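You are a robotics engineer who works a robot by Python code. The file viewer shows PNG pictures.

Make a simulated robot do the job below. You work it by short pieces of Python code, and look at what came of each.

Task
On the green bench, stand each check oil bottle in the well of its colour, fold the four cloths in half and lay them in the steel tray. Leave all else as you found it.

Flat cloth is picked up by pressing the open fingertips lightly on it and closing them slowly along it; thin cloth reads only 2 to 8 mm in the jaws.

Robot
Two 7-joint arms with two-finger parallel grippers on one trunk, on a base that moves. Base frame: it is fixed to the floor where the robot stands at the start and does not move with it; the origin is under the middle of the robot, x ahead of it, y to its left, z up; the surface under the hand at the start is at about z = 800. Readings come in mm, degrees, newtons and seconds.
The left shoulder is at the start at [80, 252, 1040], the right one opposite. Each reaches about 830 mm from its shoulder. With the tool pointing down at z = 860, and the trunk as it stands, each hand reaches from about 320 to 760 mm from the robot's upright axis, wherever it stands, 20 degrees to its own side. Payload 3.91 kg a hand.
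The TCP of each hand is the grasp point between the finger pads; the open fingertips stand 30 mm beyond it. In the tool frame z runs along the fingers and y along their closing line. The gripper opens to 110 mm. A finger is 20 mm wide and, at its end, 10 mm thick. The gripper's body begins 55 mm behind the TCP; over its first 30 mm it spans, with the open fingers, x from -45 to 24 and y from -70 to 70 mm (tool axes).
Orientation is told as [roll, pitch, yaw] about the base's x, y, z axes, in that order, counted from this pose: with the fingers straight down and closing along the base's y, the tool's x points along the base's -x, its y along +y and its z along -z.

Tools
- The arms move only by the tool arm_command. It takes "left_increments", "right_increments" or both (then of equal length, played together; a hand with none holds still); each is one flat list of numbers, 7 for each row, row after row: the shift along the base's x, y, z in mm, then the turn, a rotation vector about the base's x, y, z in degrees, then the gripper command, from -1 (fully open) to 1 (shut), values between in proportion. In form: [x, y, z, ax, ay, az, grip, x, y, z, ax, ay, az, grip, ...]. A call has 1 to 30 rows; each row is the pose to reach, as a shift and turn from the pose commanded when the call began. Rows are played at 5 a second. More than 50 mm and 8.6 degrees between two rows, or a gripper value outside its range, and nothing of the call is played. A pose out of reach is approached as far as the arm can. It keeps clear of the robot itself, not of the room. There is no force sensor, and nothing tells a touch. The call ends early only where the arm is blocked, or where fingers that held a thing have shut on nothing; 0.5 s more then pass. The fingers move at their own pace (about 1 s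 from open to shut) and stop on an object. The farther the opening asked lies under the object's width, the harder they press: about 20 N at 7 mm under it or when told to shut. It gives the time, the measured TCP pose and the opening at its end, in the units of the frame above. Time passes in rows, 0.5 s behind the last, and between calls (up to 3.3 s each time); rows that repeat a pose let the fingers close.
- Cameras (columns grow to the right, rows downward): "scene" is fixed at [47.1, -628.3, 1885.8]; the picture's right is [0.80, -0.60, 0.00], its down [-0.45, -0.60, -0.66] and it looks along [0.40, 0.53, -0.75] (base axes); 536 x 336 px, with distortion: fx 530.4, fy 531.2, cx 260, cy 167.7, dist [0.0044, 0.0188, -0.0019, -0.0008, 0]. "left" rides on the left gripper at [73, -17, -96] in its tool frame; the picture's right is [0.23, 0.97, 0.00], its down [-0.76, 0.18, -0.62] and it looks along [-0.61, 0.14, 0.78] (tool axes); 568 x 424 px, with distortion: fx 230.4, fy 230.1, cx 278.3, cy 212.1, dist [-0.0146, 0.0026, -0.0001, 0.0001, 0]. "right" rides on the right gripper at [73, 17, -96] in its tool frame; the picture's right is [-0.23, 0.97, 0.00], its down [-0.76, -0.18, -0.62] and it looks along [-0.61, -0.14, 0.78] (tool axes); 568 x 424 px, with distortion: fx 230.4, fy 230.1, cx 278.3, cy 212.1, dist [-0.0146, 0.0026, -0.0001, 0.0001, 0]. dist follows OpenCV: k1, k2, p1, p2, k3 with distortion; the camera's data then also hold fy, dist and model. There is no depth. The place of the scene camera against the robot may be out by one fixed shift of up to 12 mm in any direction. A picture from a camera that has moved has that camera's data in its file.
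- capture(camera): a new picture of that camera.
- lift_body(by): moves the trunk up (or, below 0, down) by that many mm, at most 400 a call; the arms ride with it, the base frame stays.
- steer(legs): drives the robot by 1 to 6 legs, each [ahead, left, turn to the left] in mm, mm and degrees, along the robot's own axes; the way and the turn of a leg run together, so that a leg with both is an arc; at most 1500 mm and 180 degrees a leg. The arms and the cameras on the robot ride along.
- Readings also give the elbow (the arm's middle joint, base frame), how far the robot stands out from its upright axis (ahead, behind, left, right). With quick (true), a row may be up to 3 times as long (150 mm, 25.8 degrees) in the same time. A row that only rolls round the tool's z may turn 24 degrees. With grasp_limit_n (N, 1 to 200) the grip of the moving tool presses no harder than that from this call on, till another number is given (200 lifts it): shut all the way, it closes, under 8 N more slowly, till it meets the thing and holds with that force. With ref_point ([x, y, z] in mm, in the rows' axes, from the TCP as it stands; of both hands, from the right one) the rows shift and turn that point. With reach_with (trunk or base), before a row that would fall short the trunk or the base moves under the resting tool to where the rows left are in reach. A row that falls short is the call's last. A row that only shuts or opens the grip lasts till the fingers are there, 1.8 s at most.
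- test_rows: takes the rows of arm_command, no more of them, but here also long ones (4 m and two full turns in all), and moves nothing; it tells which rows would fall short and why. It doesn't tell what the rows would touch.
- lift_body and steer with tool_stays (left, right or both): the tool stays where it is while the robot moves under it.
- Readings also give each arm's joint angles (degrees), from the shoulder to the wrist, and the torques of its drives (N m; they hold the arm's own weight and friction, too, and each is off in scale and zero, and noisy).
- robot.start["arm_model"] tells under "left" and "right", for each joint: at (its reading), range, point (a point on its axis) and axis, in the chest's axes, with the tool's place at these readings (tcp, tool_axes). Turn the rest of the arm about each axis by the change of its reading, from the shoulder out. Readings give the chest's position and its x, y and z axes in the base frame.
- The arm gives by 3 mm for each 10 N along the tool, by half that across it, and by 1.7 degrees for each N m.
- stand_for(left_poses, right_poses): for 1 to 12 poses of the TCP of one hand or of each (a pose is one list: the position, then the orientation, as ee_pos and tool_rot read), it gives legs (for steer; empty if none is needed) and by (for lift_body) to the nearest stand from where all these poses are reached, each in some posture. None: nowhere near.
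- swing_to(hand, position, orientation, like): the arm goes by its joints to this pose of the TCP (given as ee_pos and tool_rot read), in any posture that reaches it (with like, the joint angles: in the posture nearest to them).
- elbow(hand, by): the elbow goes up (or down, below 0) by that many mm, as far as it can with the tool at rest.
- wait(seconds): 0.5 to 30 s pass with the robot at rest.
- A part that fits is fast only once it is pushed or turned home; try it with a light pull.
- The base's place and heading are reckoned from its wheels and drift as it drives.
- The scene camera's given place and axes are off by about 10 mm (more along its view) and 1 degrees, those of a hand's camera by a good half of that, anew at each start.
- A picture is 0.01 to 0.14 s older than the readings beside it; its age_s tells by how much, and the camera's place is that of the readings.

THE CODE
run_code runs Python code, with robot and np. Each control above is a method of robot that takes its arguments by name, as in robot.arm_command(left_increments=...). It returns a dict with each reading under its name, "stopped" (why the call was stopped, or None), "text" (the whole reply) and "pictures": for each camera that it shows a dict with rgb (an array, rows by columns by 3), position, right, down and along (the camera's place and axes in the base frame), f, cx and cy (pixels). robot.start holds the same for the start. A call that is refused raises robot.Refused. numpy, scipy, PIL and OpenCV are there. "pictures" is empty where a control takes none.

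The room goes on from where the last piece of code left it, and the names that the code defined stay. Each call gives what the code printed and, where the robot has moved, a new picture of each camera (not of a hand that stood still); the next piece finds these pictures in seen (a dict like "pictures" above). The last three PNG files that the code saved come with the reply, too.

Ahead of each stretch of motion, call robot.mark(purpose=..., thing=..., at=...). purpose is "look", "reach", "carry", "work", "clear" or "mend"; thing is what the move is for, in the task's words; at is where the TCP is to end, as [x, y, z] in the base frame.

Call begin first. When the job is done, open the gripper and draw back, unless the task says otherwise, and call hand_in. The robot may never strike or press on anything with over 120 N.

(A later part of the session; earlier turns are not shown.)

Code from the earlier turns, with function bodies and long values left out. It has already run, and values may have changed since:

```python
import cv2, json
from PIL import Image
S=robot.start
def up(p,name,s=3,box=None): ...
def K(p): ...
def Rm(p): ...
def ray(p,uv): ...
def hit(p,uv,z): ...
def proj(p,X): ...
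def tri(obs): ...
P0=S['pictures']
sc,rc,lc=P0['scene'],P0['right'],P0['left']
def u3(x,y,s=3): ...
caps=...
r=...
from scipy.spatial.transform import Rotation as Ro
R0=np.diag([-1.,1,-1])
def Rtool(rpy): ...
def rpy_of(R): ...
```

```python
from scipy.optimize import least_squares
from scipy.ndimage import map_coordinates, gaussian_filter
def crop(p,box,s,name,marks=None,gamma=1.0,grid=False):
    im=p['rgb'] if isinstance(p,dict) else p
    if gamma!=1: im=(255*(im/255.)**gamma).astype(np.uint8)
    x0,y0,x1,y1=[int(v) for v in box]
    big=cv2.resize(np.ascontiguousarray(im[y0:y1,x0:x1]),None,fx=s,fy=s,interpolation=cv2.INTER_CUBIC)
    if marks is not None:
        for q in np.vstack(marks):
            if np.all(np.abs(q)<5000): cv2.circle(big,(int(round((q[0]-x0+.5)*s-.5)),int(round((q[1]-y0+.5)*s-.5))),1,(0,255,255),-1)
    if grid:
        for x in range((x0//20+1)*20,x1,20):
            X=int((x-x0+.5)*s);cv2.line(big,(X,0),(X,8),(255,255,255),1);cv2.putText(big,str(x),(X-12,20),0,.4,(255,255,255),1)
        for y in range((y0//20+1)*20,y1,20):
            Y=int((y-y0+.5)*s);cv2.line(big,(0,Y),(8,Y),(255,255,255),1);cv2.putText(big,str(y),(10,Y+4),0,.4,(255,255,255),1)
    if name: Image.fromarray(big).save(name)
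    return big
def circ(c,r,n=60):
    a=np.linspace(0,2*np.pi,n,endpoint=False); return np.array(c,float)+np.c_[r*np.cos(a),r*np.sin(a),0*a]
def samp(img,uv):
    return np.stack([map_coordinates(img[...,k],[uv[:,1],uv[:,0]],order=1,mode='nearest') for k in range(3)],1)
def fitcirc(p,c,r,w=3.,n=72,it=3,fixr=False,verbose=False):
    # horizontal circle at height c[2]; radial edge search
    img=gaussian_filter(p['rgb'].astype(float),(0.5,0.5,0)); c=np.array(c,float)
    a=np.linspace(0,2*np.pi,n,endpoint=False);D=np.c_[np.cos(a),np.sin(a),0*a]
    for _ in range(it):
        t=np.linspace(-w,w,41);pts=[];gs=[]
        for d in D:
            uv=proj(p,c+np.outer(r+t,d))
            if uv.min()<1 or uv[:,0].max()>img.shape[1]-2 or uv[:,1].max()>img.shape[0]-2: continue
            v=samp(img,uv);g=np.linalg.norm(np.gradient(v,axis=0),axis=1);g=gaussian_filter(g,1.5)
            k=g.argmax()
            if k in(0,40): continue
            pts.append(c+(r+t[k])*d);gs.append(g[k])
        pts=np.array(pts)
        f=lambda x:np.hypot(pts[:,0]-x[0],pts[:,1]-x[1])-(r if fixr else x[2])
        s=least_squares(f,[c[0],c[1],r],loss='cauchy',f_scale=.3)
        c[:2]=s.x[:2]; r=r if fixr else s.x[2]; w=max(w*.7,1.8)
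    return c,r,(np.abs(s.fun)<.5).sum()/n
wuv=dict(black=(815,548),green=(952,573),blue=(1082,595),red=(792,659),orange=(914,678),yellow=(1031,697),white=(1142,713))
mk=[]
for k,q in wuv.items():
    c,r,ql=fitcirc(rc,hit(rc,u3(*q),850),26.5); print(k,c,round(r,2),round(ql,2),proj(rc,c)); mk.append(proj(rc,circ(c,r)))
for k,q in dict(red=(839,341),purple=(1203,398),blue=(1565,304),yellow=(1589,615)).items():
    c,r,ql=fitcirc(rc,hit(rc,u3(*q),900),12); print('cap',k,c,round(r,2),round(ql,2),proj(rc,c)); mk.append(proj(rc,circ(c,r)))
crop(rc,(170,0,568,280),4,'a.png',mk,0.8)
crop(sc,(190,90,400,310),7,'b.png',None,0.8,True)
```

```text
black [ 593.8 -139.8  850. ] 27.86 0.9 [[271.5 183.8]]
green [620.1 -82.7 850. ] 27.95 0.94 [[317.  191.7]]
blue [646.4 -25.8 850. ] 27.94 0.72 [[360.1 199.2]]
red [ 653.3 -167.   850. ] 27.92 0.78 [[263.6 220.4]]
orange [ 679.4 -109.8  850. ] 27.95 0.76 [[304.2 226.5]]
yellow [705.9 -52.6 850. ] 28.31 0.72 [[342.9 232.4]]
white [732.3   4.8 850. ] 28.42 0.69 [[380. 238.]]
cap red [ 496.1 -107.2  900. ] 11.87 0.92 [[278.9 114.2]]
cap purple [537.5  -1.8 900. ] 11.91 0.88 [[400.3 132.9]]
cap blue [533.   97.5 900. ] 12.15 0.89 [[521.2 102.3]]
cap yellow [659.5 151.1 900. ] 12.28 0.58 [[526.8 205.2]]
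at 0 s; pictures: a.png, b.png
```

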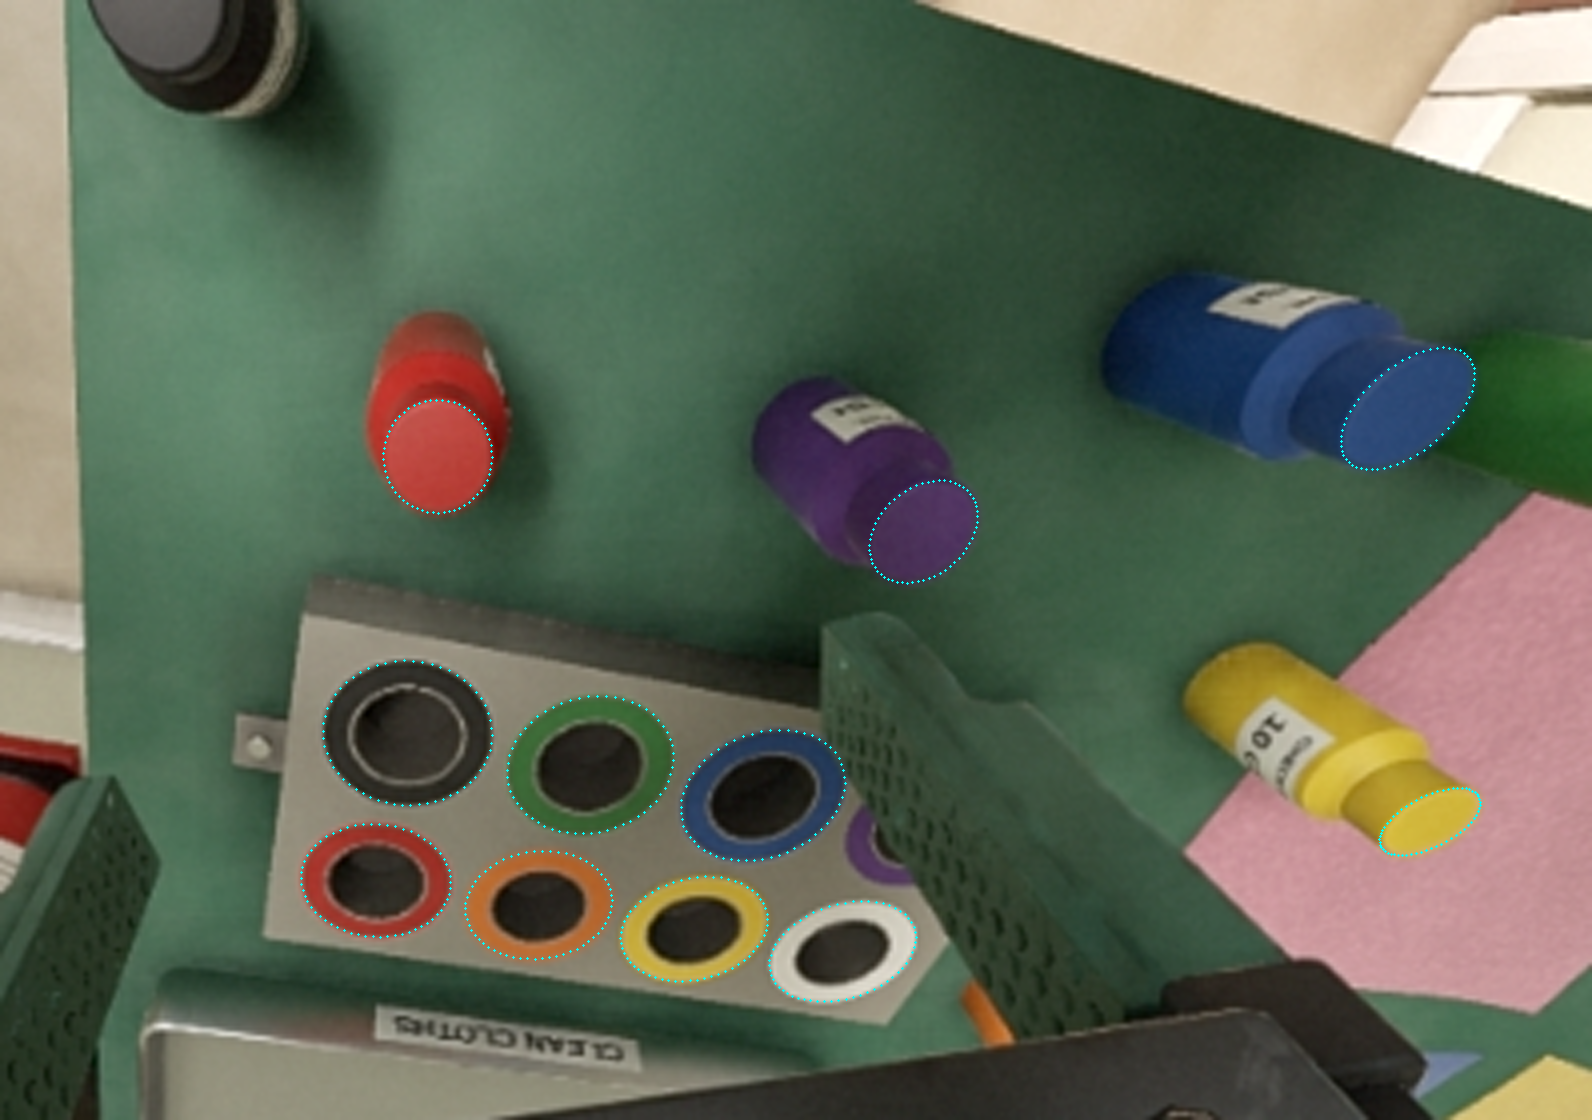

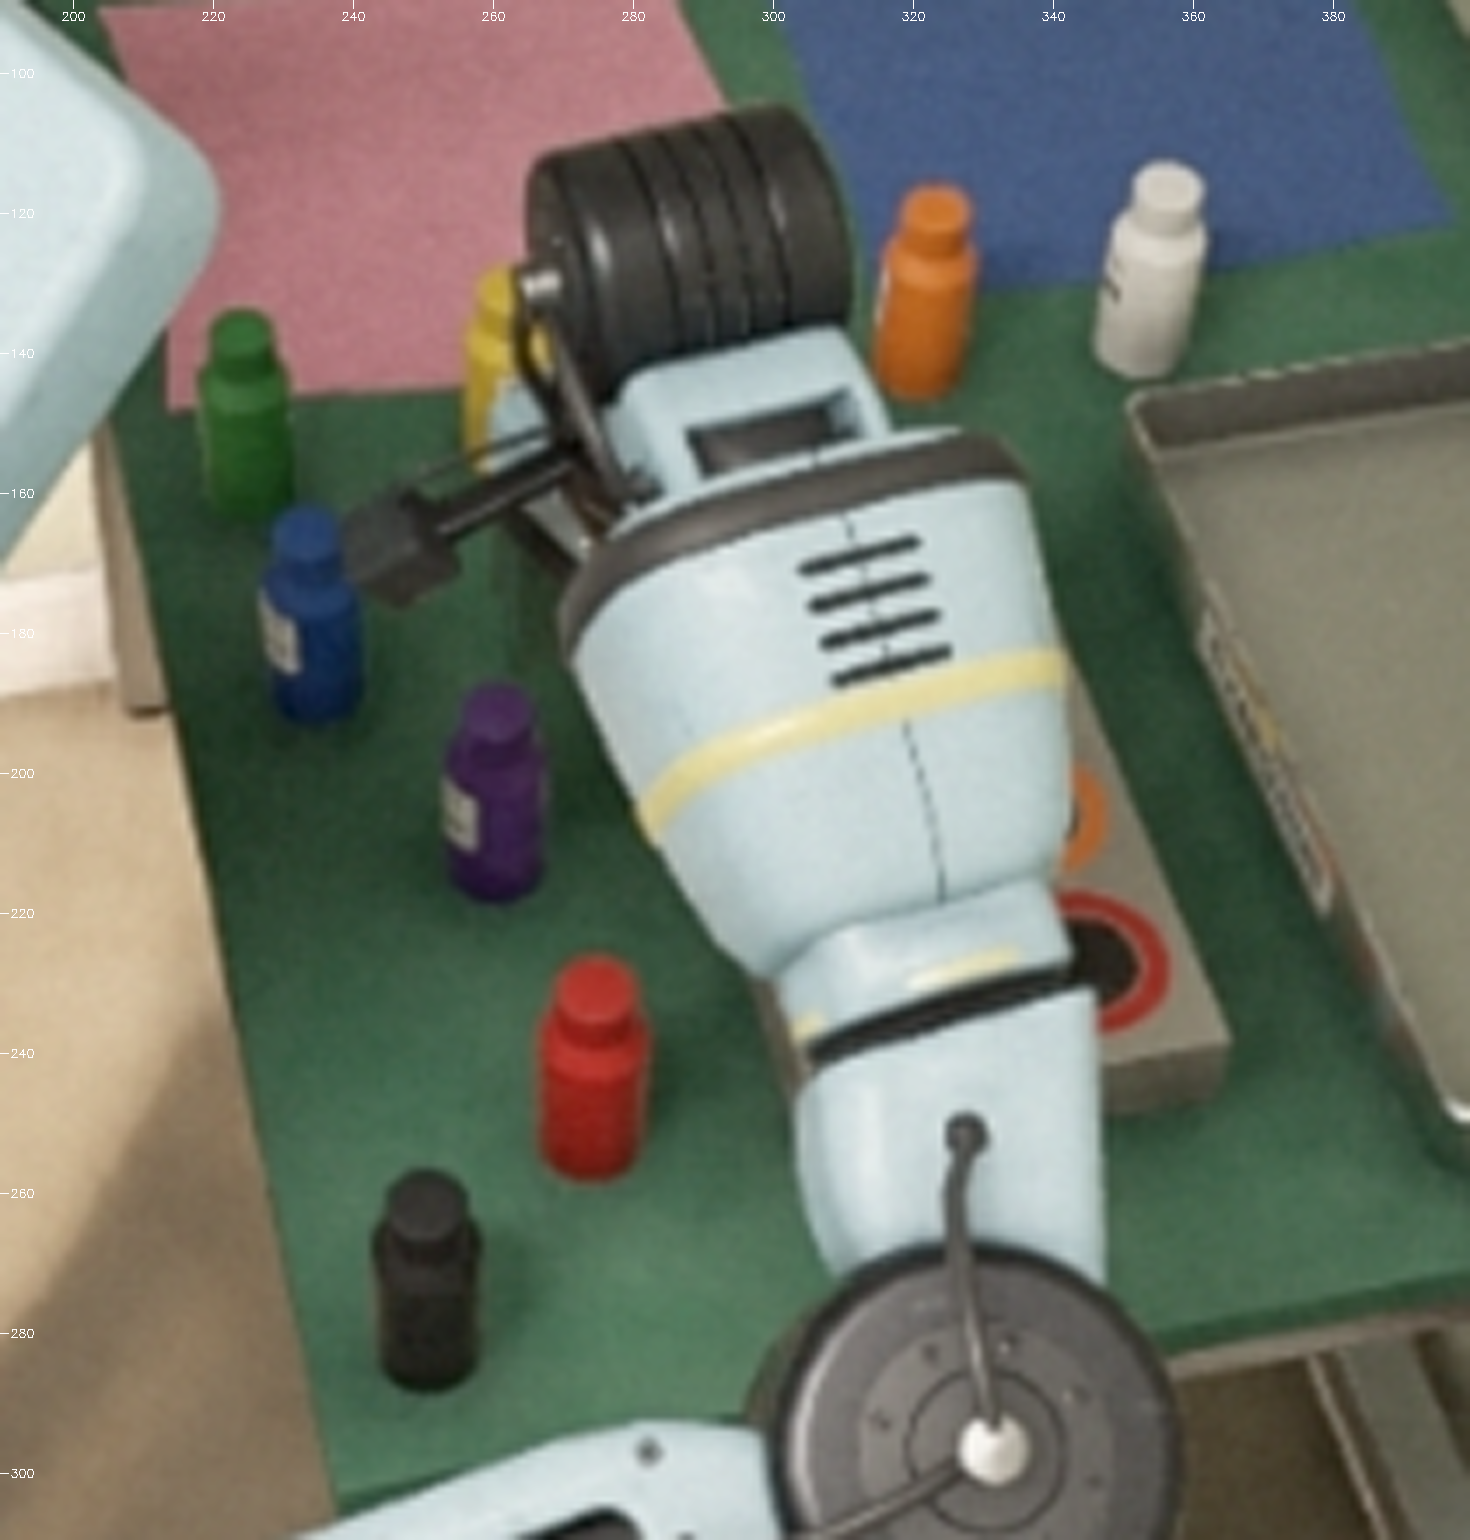

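```python
def orth(M):
    u,_,vt=np.linalg.svd(M);return u@vt
MT={'right':(orth(np.array([[-0.2267,0.974,0],[-0.7617,-0.1773,-0.6232],[-0.607,-0.1413,0.7821]])),np.array([72.7,16.7,-96.1])),
    'left':(orth(np.array([[0.2267,0.974,0],[-0.7617,0.1773,-0.6232],[-0.607,0.1413,0.7821]])),np.array([72.7,-16.7,-96.1]))}
def toolpose(p,h):
    R=orth(Rm(p)).T@MT[h][0]; return np.array(p['position'])-R@MT[h][1],R
def rv(v): return Ro.from_rotvec(np.radians(v)).as_matrix()
CAL={'right':np.zeros(6),'left':np.zeros(6),'scene':np.zeros(6)}
def mk_cam(p,Rc,pos):
    q=dict(p);q['right'],q['down'],q['along']=Rc;q['position']=pos;return q
def fix(p,h,cal=None,e=np.zeros(6)):
    c=(cal or CAL)[h]
    if h=='scene': return mk_cam(p,rv(c[:3])@orth(Rm(p)),np.array(p['position'])+c[3:])
    t,R=toolpose(p,h);R=rv(e[:3])@R;t=t+e[3:]
    return mk_cam(p,rv(c[:3])@MT[h][0]@R.T,t+R@(MT[h][1]+c[3:]))
def toolcam(h,cal=None):
    c=(cal or CAL)[h]; return mk_cam(P0[h],rv(c[:3])@MT[h][0],MT[h][1]+c[3:])
def fproj(p,X):
    Xc=(np.atleast_2d(X)-p['position'])@Rm(p).T;x=Xc[:,0]/Xc[:,2];y=Xc[:,1]/Xc[:,2];k1,k2,p1,p2,k3=p['dist'];r2=x*x+y*y;f=1+k1*r2+k2*r2*r2
    return np.c_[p['f']*(x*f+2*p1*x*y+p2*(r2+2*x*x))+p['cx'],p['fy']*(y*f+p1*(r2+2*y*y)+2*p2*x*y)+p['cy']]
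PICS={'s0':(sc,'scene'),'r0':(rc,'right'),'l0':(lc,'left')}
OBS=[] # (pic,landmark,uv,sigma)
def u7(x,y): return (190+(x+.5)/7-.5,90+(y+.5)/7-.5)
for k,q in wuv.items():
    c,r,ql=fitcirc(rc,hit(rc,u3(*q),850),27.5);OBS.append(('r0','w_'+k,proj(rc,c)[0],.25))
for k,q in dict(red=(839,341),purple=(1203,398),blue=(1565,304),yellow=(1589,615)).items():
    c,r,ql=fitcirc(rc,hit(rc,u3(*q),900),12);OBS.append(('r0','c_'+k,proj(rc,c)[0],.3))
mk=[]
for k,q in dict(purple=(148,504),green=(752,685)).items():
    c,r,ql=fitcirc(lc,hit(lc,u3(*q),900),12,w=2);OBS.append(('l0','c_'+k,proj(lc,c)[0],.4));print(k,c,r,ql);mk.append(proj(lc,circ(c,r)))
for k,q in dict(green=(100,580)).items():
    c,r,ql=fitcirc(lc,hit(lc,u3(*q),850),27.5);OBS.append(('l0','w_'+k,proj(lc,c)[0],.3));print(k,c,r,ql);mk.append(proj(lc,circ(c,r)))
crop(lc,(0,100,320,280),5,'a.png',mk,.8)
for k,q in dict(black=(427,1204),red=(597,990),purple=(499,715),blue=(308,536),green=(242,338),orange=(937,211),white=(1168,187)).items():
    OBS.append(('s0','c_'+k,u7(*q),.4))
OBS.append(('s0','w_red',u7(1088,963),.6))
OBS+= [('s0','t_pink_nr',u7(168,411),.4),('l0','t_pink_nr',(130+980/6-.4,120+446/6-.4),.5),
 ('s0','t_pink_fl',u3(851,247),.5),('r0','t_pink_fl',(170+1533/4-.4,1012/4-.4),.6),('r0','t_pink_fr',(170+1186/4-.4,850/4-.4),.6),
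 ('s0','t_yel_nr',u3(868,218),.5),('r0','t_yel_nr',u3(1673,792),.7),('s0','t_blue_nl',u3(885,241),.6),('r0','t_blue_nl',u3(1621,790),.8),
 ('s0','k_fr',u7(1229,1041),.5),('r0','k_fr',(130+636/6-.4,120+684/6-.4),.4),('r0','k_nr',(130+696/6-.4,120+200/6-.4),.4),('r0','k_fl',(130+1570/6-.4,120+817/6-.4),.4),('l0','k_nl',(130+243/6-.4,120+690/6-.4),.5)]
TIPS=[('right',(10,-55,30),(198.1,193.4)),('right',(-10,-55,30),(209.9,215.1)),('right',(10,55,30),(375.2,156.1)),('right',(-10,55,30),(375.1,181.2)),
('left',(10,-55,30),(179.2,145.4)),('left',(-10,-55,30),(179.4,173.7)),('left',(10,55,30),(359.6,182.1)),('left',(-10,55,30),(347.1,205.4))]
WELL=dict(black=(0,0),green=(0,1),blue=(0,2),purple=(0,3),red=(1,0),orange=(1,1),yellow=(1,2),white=(1,3))
G=dict(zt=810.,zc=900.,zw=850.,wx=594.,wy=-140.,wa=-24.7,pu=63.,pv=65.,tw=10.,tz=30.,ty=55.)
LM={};ERR={}
def lm3(n,g,L):
    if n[:2]=='w_':
        i,j=WELL[n[2:]];a=np.radians(g['wa']);return np.array([g['wx']+i*g['pv']*np.cos(a)-j*g['pu']*np.sin(a),g['wy']+i*g['pv']*np.sin(a)+j*g['pu']*np.cos(a),g['zw']])
    if n[:2]=='f_': return L[n]
    return np.r_[L[n][:2],g[{'c':'zc','t':'zt','k':'zw'}[n[0]]]]
def BA(verbose=True):
    names=sorted({o[1] for o in OBS if o[1][:2]!='w_'})
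    for n in names:
        if n not in LM:
            o=[o for o in OBS if o[1]==n][0];LM[n]=hit(fix(*PICS[o[0]]),o[2],{'c':G['zc'],'t':G['zt'],'k':G['zw'],'f':G['zw']}[n[0]])
    pk=[k for k in PICS if PICS[k][1]!='scene'];gk=list(G)
    x0=np.concatenate([CAL['right'],CAL['left'],CAL['scene'],[G[k] for k in gk],np.zeros(6)]+[ERR.get(k,np.zeros(6)) for k in pk]+[LM[n] for n in names])
    def un(x):
        cal={'right':x[:6],'left':x[6:12],'scene':x[12:18]};i=18+len(gk);g=dict(zip(gk,x[18:i]));lo=x[i:i+6];i+=6
        e={k:x[i+6*j:i+6*j+6] for j,k in enumerate(pk)};i+=6*len(pk)
        return cal,g,lo,e,{n:x[i+3*j:i+3*j+3] for j,n in enumerate(names)}
    def f(x,det=False):
        cal,g,lo,e,L=un(x);r=[]
        cams={k:fix(p,h,cal,e.get(k,np.zeros(6))) for k,(p,h) in PICS.items()}
        d=[(fproj(cams[k],lm3(n,g,L))[0]-uv) for k,n,uv,s in OBS]
        r+=[a/o[3] for a,o in zip(d,OBS)]
        tc={h:toolcam(h,cal) for h in('left','right')}
        d2=[fproj(tc[h],np.array([np.sign(X[0])*g['tw'],X[1]/55*g['ty'],g['tz']]))[0]-uv for h,X,uv in TIPS]
        r+=[a/.5 for a in d2]
        if det: return d,d2
        r+=[cal['right']/[.5,.5,.5,4,4,4],cal['left']/[.5,.5,.5,4,4,4],cal['scene']/[.8,.8,.8,12,12,12],[(g['tw']-10)/.7,(g['tz']-30)/.7,(g['ty']-55)/.3],lo/[.3,.3,.3,3,3,3]]
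        r+=[(e[k]-(lo if PICS[k][1]=='left' else 0))/[.15,.15,.15,1,1,1] for k in pk]
        r+=[[(L[n][2]-LM[n][2])/500] for n in names]
        return np.concatenate(r)
    s=least_squares(f,x0,loss='soft_l1',f_scale=2,x_scale='jac')
    cal,g,lo,e,L=un(s.x);CAL.update(cal);G.update(g);ERR.update(e);LM.update({n:lm3(n,g,L) for n in names})
    if verbose:
        d,d2=f(s.x,True)
        with np.printoptions(precision=2):
            print('cost',s.cost,CAL,'\nleftoff',lo,'\n',{k:round(float(v),1) for k,v in G.items()});print({k:v for k,v in e.items()})
        print('big',[(o[0],o[1],a) for a,o in zip(d,OBS) if np.abs(a).max()>2*o[3]]);print('tips',np.array(d2).T)
        sd=np.sqrt(np.diag(np.linalg.pinv(s.jac.T@s.jac)));print('sd',sd[:18+len(gk)])
BA()
for n in LM: print(n,LM[n])
```

```text
purple [529.7  -1.9 900. ] 12.26677956832513 0.6527777777777778
green [560.3 193.7 900. ] 12.210991168661886 0.8194444444444444
green [612. -85. 850.] 28.250401673310034 0.6944444444444444
cost 12.870284135293499 {'right': array([-0.38,  0.26, -0.45,  3.83, -2.69,  2.42]), 'left': array([ 0.09, -0.64, -0.38, -1.29,  2.79,  1.16]), 'scene': array([ 0.08, -0.25, -0.22,  4.48, -5.15, -8.25])} 
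leftoff [ 0.13 -0.03  0.06  1.48  1.19 -2.27] 
 {'zt': 800.4, 'zc': 887.1, 'zw': 833.5, 'wx': 595.6, 'wy': -145.7, 'wa': -25.2, 'pu': 66.0, 'pv': 68.2, 'tw': 9.2, 'tz': 29.9, 'ty': 55.1}
{'r0': array([-0.02,  0.03,  0.01, -0.19, -0.1 ,  0.29]), 'l0': array([ 0.16, -0.04,  0.08,  1.64,  1.32, -2.51])}
big []
tips [[ 0.1  0.1  0.1 -0.3 -0.4  0.4 -0.3  0.4]
 [-0.1 -0.2 -0.7  1.1 -0.  -0.2  0.5 -0.3]]
sd [0.3 0.3 0.2 0.8 0.8 1.1 0.4 0.4 0.2 1.  1.3 1.1 0.3 0.3 0.3 7.8 6.8 9.9
 4.6 2.6 3.4 2.2 1.5 0.3 0.7 0.9 0.1 0.7 0.3]
c_black [ 402.9 -140.9  887.1]
c_blue [534.1 104.1 887.1]
c_green [571.6 201.5 887.1]
c_orange [824.   94.4 887.1]
c_purple [537.8  -0.5 887.1]
c_red [ 493.5 -110.5  887.1]
c_white [904.5  49.9 887.1]
c_yellow [666.7 158.3 887.1]
k_fl [793.4  26.2 833.5]
k_fr [ 673.9 -227.2  833.5]
k_nl [661.7  86.8 833.5]
k_nr [ 543.6 -165.8  833.5]
t_blue_nl [939.9 351.5 800.4]
t_pink_fl [906.9 362.6 800.4]
t_pink_fr [749.5 160.6 800.4]
t_pink_nr [569.2 257.8 800.4]
t_yel_nr [950.8 389.9 800.4]
at 0 s; pictures: a.png
```

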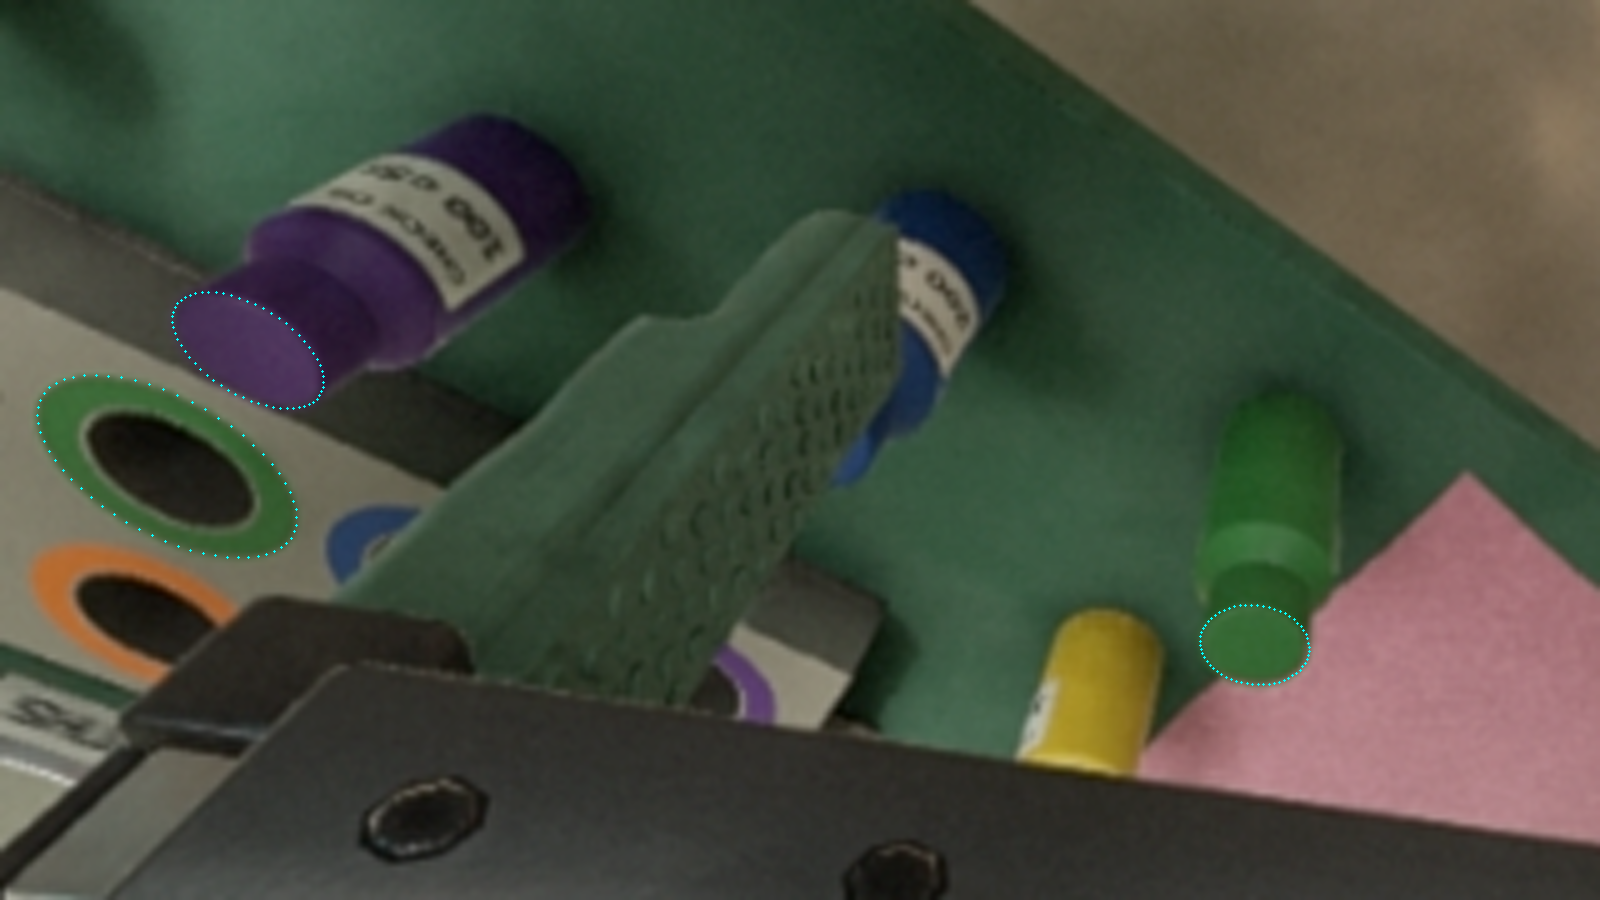

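```python
def cam(k): return fix(*PICS[k],None,ERR.get(k,np.zeros(6)))
r0=cam('r0');s0=cam('s0');l0=cam('l0')
for k in wuv:
    c,r,q=fitcirc(r0,lm3('w_'+k,G,LM),18.5,w=2.5);print(k,c,round(r,1),q)
mk=[]
for k in('red','purple','blue','yellow'):
    c=LM['c_'+k]
    print(k,fitcirc(r0,c,12.6,w=1.8))
    for z,r in((887,12.6),(870,12.6),(862,17.5),(800,17.5)): mk.append(proj(r0,circ([c[0],c[1],z],r,30)))
crop(r0,(240,50,568,230),5,'a.png',mk,.8)
# bench frame
cs=[hit(s0,u3(*q),G['zt']) for q in [(550,116),(1060,53),(1478,755)]]+[hit(s0,u7(340,1500),G['zt'])]
print(cs)
A=np.radians(-25.0);BX=np.array([np.cos(A),np.sin(A),0]);BY=np.array([-np.sin(A),np.cos(A),0]);BO=np.r_[cs[3][:2],0]
def toB(X): X=np.array(X,float)-BO; return np.array([X@BX,X@BY,X[...,2]]).T
def frB(x,y,z=0): return BO+x*BX+y*BY+np.array([0,0,z])
print([toB(c) for c in cs],'robot',toB([0,0,0]))
for n,pts in {'white':[(573,120),(790,94),(839,226),(606,258)],'yellow':[(824,85),(1033,67),(1094,196),(868,218)],'pink':[(612,273),(851,247),(643,443)],'blue':[(885,241),(1108,211),(1192,364)]}.items():
    print(n,[toB(hit(s0,u3(*q),801)) for q in pts])
print('tray',[toB(hit(s0,u3(*q),840)) for q in [(1055,440),(1275,405),(1448,702),(1197,752)]])
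for n in LM: print(n,toB(LM[n]))
for k in WELL: print(k,lm3('w_'+k,G,LM),toB(lm3('w_'+k,G,LM)))
print('left leg foot',toB(hit(s0,u7(148,712),0)),toB(hit(l0,u3(1080,474),0)),'right leg foot',toB(hit(l0,u3(556,28),0)))
print('skirting',toB(hit(s0,u7(10,692),0)),toB(hit(l0,u3(1225,365),0)),toB(hit(l0,u3(1640,0),0)))
crop(sc,(330,120,536,336),6,'b.png',None,.8,True)
```

```text
black [ 595.5 -145.7  833.5] 18.3 0.7361111111111112
green [623.4 -86.1 833.5] 18.6 0.8611111111111112
blue [651.5 -26.3 833.5] 18.6 0.8055555555555556
red [ 656.9 -174.7  833.5] 18.7 0.7916666666666666
orange [ 685.1 -114.8  833.5] 18.8 0.8055555555555556
yellow [713.1 -55.1 833.5] 19.2 0.7361111111111112
white [741.3   4.7 833.5] 19.3 0.6527777777777778
red (array([ 493.4, -110.5,  887.1]), np.float64(12.426714513104363), np.float64(0.9166666666666666))
purple (array([537.8,  -0.4, 887.1]), np.float64(12.496083084223192), np.float64(0.8194444444444444))
blue (array([534.1, 104. , 887.1]), np.float64(12.762301151811172), np.float64(0.8888888888888888))
yellow (array([667. , 158.3, 887.1]), np.float64(12.88820417300922), np.float64(0.5833333333333334))
[array([778.1, 753.7, 800.4]), array([1333.3,  491.8,  800.4]), array([ 907.3, -424.1,  800.4]), array([ 347.4, -167.5,  800.4])]
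[array([   1. , 1016.9,  800.4]), array([ 614.9, 1014.2,  800.4]), array([615.9,   4. , 800.4]), array([  0. ,   0. , 800.4])] robot [-385.7    5.     0. ]
white [array([  25.7, 1002.8,  801. ]), array([ 279.3, 1000.1,  801. ]), array([277.7, 753.1, 801. ]), array([ 27.6, 753.8, 801. ])]
yellow [array([ 322.3, 1009.3,  801. ]), array([573.5, 992.2, 801. ]), array([560.7, 743.5, 801. ]), array([311.3, 759.5, 801. ])]
pink [array([ 30.3, 728.8, 801. ]), array([281.8, 716.7, 801. ]), array([ 23.2, 482.5, 801. ])]
blue [array([319.2, 718.5, 801. ]), array([566.6, 715.8, 801. ]), array([564.6, 472.9, 801. ])]
tray [array([383.3, 369.5, 840. ]), array([595.5, 368.4, 840. ]), array([591.9,  33.2, 840. ]), array([382.3,  32.2, 840. ])]
c_black [ 39.   47.6 887.1]
c_blue [ 54.4 325.  887.1]
c_green [ 47.2 429.1 887.1]
c_orange [321.2 438.8 887.1]
c_purple [102.  231.8 887.1]
c_red [108.2 113.3 887.1]
c_white [412.9 432.5 887.1]
c_yellow [151.7 430.2 887.1]
k_fl [322.3 364.  833.5]
k_fr [321.1  83.9 833.5]
k_nl [177.4 363.3 833.5]
k_nr [177.1  84.4 833.5]
t_blue_nl [317.6 720.8 800.4]
t_pink_fl [283.  716.9 800.4]
t_pink_fr [225.7 467.2 800.4]
t_pink_nr [ 21.3 479.2 800.4]
t_yel_nr [311.3 760.2 800.4]
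black [ 595.6 -145.7  833.5] [215.7 124.7 833.5]
green [623.6 -85.9 833.5] [215.8 190.7 833.5]
blue [651.7 -26.2 833.5] [216.  256.7 833.5]
purple [679.8  33.6 833.5] [216.2 322.7 833.5]
red [ 657.3 -174.7  833.5] [283.9 124.5 833.5]
orange [ 685.4 -114.9  833.5] [284.1 190.5 833.5]
yellow [713.4 -55.2 833.5] [284.2 256.5 833.5]
white [741.5   4.6 833.5] [284.4 322.5 833.5]
left leg foot [ 35.4 979.7   0. ] [ 31.1 995.5   0. ] right leg foot [40.2 52.2  0. ]
skirting [ -49.9 1015.4    0. ] [-226.8 1028.6    0. ] [-772.1 1039.5    0. ]
at 0 s; pictures: a.png, b.png
```

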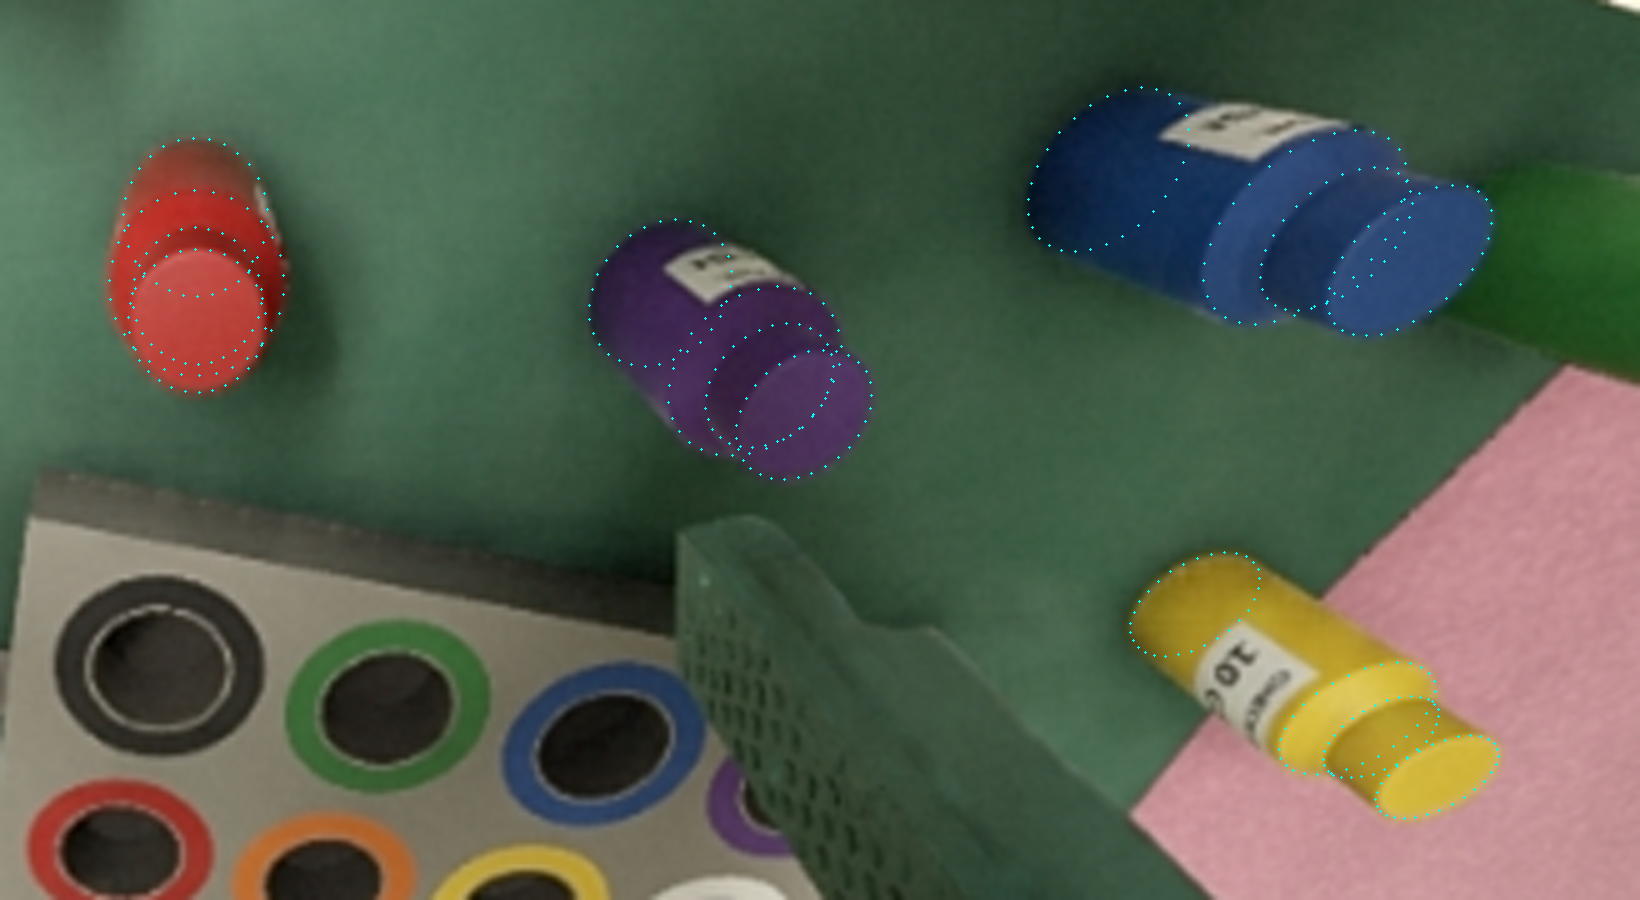

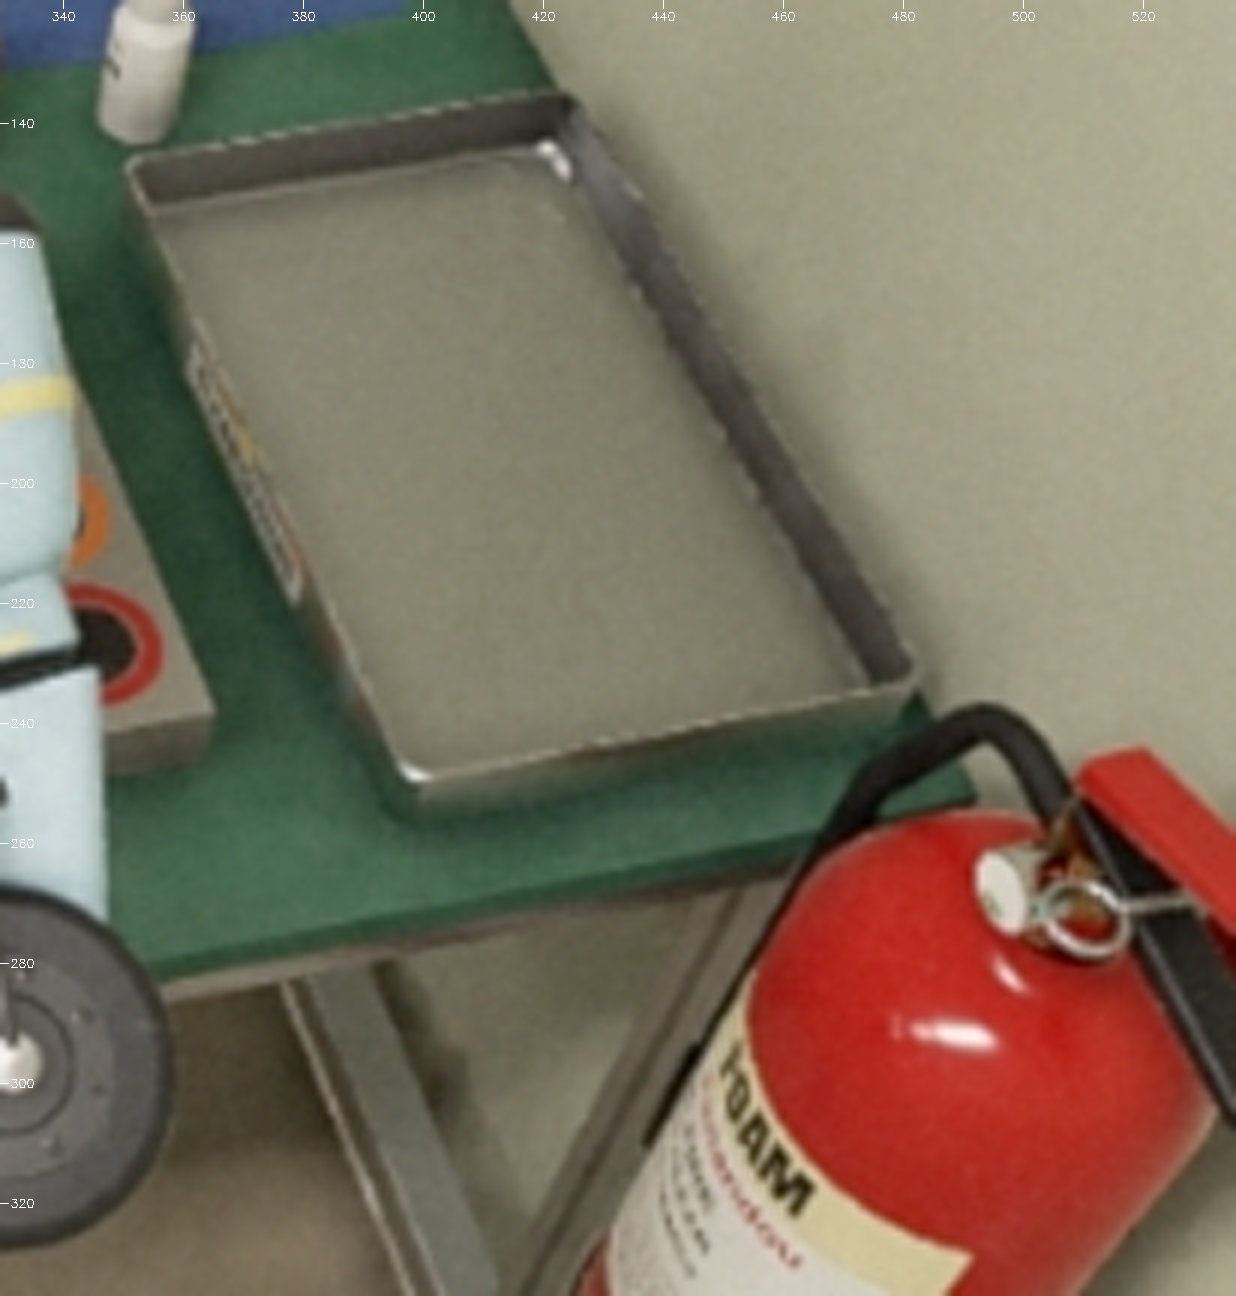

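```python
from scipy.spatial.transform import Slerp
CMD={h:list(toolpose(P0[h],h))+[-1.] for h in('left','right')}
LAST=dict(S);LOG=[]
def gw(w): return float(np.clip(1-w/55.,-1,1))
def TR(yaw=0,tilt=0,spin=0):
    # tilt>0: fingers lean forward along the azimuth yaw; spin: about the tool's own axis
    return rv([0,0,yaw])@rv([0,-tilt,0])@rv([0,0,spin])@R0
def plan(h,wps,v=38,w=7,rnd=25,n=None,acc=14,start=None):
    # wps: (pos,R or None,grip or None); gives list of (pos,R,grip) with rounded corners and eased ends
    st=start or CMD[h];P=[np.array(st[0],float)];Rs=[st[1]];g=[st[2]]
    for p,R,gg in wps:
        P.append(np.array(p,float));Rs.append(Rs[-1] if R is None else R);g.append(g[-1] if gg is None else gg)
    P=np.array(P);rot=Ro.from_matrix(np.array(Rs))
    d=[max(np.linalg.norm(P[i+1]-P[i]),np.degrees((rot[i+1]*rot[i].inv()).magnitude())*v/w,.5) for i in range(len(P)-1)]
    s=np.r_[0,np.cumsum(d)];L=s[-1]
    if n is None: n=max(2,int(np.ceil(L/v+v/acc if L>v*v/acc else 2*np.sqrt(L/acc))))
    ta=min(n/2,v/acc);t=np.arange(1,n+1);vm=L/(n-ta)
    ss=np.where(t<ta,.5*vm*t*t/ta,np.where(t>n-ta,L-.5*vm*(n-t)**2/ta,vm*(t-ta/2)));ss=np.clip(ss,0,L)
    sl=Slerp(s,rot);out=[]
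    for x in ss:
        ww=min(rnd,x,L-x);xs=np.linspace(x-ww,x+ww,15).clip(0,L)
        p=np.array([np.interp(xs,s,P[:,k]).mean() for k in range(3)])
        out.append((p,sl(xs).mean().as_matrix(),float(np.interp(x,s,g))))
    return out
def hold(row,n=1,g=None): return [(row[0],row[1],row[2] if g is None else g)]*n
def incs(h,rows):
    o=[]
    for p,R,g in rows: o+=list(p-CMD[h][0])+list(Ro.from_matrix(R@CMD[h][1].T).as_rotvec(degrees=True))+[g]
    return [round(float(x),3) for x in o]
def pad(rows):
    n=max(len(r) for r in rows.values());return {h:r+hold(r[-1],n-len(r)) for h,r in rows.items()}
def test(**rows):
    rows=pad(rows);return robot.test_rows(**{h+'_increments':incs(h,r) for h,r in rows.items()})['text']
def show(r):
    print('t',r['time_s'],'stopped',r['stopped'],'base',r['robot x, y, heading'],'chest',r['chest position'])
    for h in('left','right'): print(' ',h,r[h+'_ee_pos'],r[h+'_tool_rot'],'w',r[h+'_gripper_width'],'cmd',CMD[h][0],'elbow',r[h+'_elbow'],'q',r[h+'_joint angles'],'tq',r[h+'_joint torques'])
def resync(r,hs=('left','right')):
    for h in hs: CMD[h][0]=np.array(r[h+'_ee_pos']);CMD[h][1]=Rtool(r[h+'_tool_rot'])
def go(kw={},quiet=False,**rows):
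    global LAST
    rows=pad(rows);n=len(next(iter(rows.values())))
    for i in range(0,n,30):
        part={h:r[i:i+30] for h,r in rows.items()}
        r=robot.arm_command(**{h+'_increments':incs(h,q) for h,q in part.items()},**kw)
        for h,q in part.items(): CMD[h]=list(q[-1])
        LAST=r;LOG.append({k:v for k,v in r.items() if k!='pictures'})
        far=[h for h in rows if np.linalg.norm(CMD[h][0]-r[h+'_ee_pos'])>12]
        if r['stopped'] or far:
            print('!!',r['text']);resync(r,rows.keys());show(r);raise RuntimeError('stopped')
    if not quiet: show(r)
    return r
c=LM['c_red'];tgt=[c[0],c[1],935]
rows=plan('right',[(tgt,TR(),gw(62))])
print(len(rows),test(right=rows))
robot.mark(purpose='reach',thing='red check oil bottle',at=[float(c[0]),float(c[1]),872.])
r=go(right=rows);print(r['pictures'].keys())
```

```text
5 every row is in reach
t 1.4 stopped None base [-0.8, -1.2, 0.2] chest [63.4, -0.0, 1052.6]
  left [452.9, 201.7, 992.7] [-0.3, -0.4, -0.1] w 110.0 cmd [454.1 201.9 993.8] elbow [344.0, 458.2, 1046.2] q [121.3, 42.5, -61.3, 113.8, 99.8, -115.0, 72.9] tq [15.7, 1.07, 7.84, -0.52, 0.1, 0.03, -0.02]
  right [493.0, -109.8, 935.3] [0.2, 0.0, 0.2] w 62.2 cmd [ 493.5 -110.5  935. ] elbow [382.0, -392.1, 1065.9] q [127.1, 29.9, -80.1, 103.4, -84.1, 100.4, -105.9] tq [17.61, 0.26, 8.5, 0.74, 0.12, -0.06, -0.14]
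dict_keys([])
at 1 s; pictures: scene, right
```

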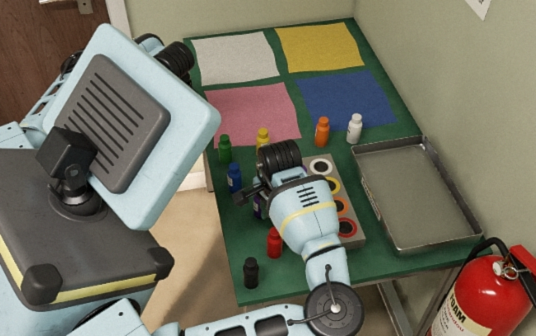

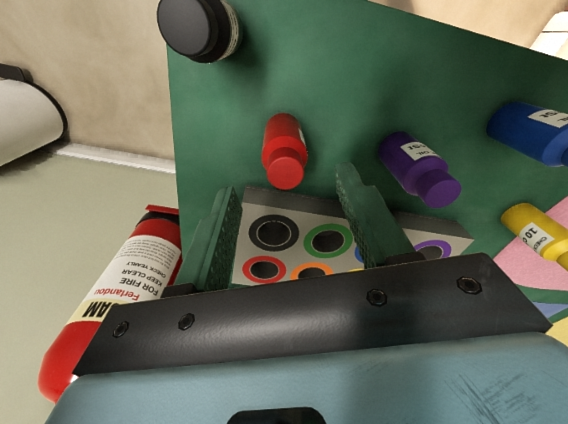

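```python
def addpic(key,p,h,wells=(),caps=(),minq=.4,sig=.3,pre=None):
    PICS[key]=(p,h);c=fix(p,h,None,pre if pre is not None else np.zeros(6));mk=[]
    OBS[:]=[o for o in OBS if o[0]!=key]
    for k in wells:
        X0=lm3('w_'+k,G,LM);X,r,q=fitcirc(c,X0,29.4,w=3.5,fixr=(h=='scene'))
        print('w',k,X-X0,round(r,1),round(q,2));mk.append(proj(c,circ(X,r)))
        if q>minq: OBS.append((key,'w_'+k,proj(c,X)[0],sig))
    for k in caps:
        X0=LM['c_'+k];X,r,q=fitcirc(c,X0,12.5,w=2.5)
        print('c',k,X-X0,round(r,1),round(q,2));mk.append(proj(c,circ(X,r)))
        if q>minq: OBS.append((key,'c_'+k,proj(c,X)[0],sig))
    return mk
p=seen['right'];print(toolpose(p,'right')[0],rpy_of(toolpose(p,'right')[1]))
mk=addpic('r1',p,'right',['black','green','red','purple'],['red','purple','black'])
crop(p,(140,0,500,300),4,'a.png',mk,.8)
crop(seen['scene'],(190,90,400,310),7,'b.png',None,0.8,True)
```

```text
[ 493.2 -110.9  934.9] [0.1 0.  0.1]
w black [-0.   0.3  0. ] 29.3 0.94
w green [-0.3  0.4  0. ] 29.3 0.81
w red [0.  0.4 0. ] 29.3 0.82
w purple [-0.4  0.3  0. ] 29.6 0.47
c red [-0.6  0.1  0. ] 12.6 0.97
c purple [-0.7  0.1  0. ] 12.6 0.76
c black [-0.   0.3  0. ] 12.1 0.67
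at 1 s; pictures: a.png, b.png
```

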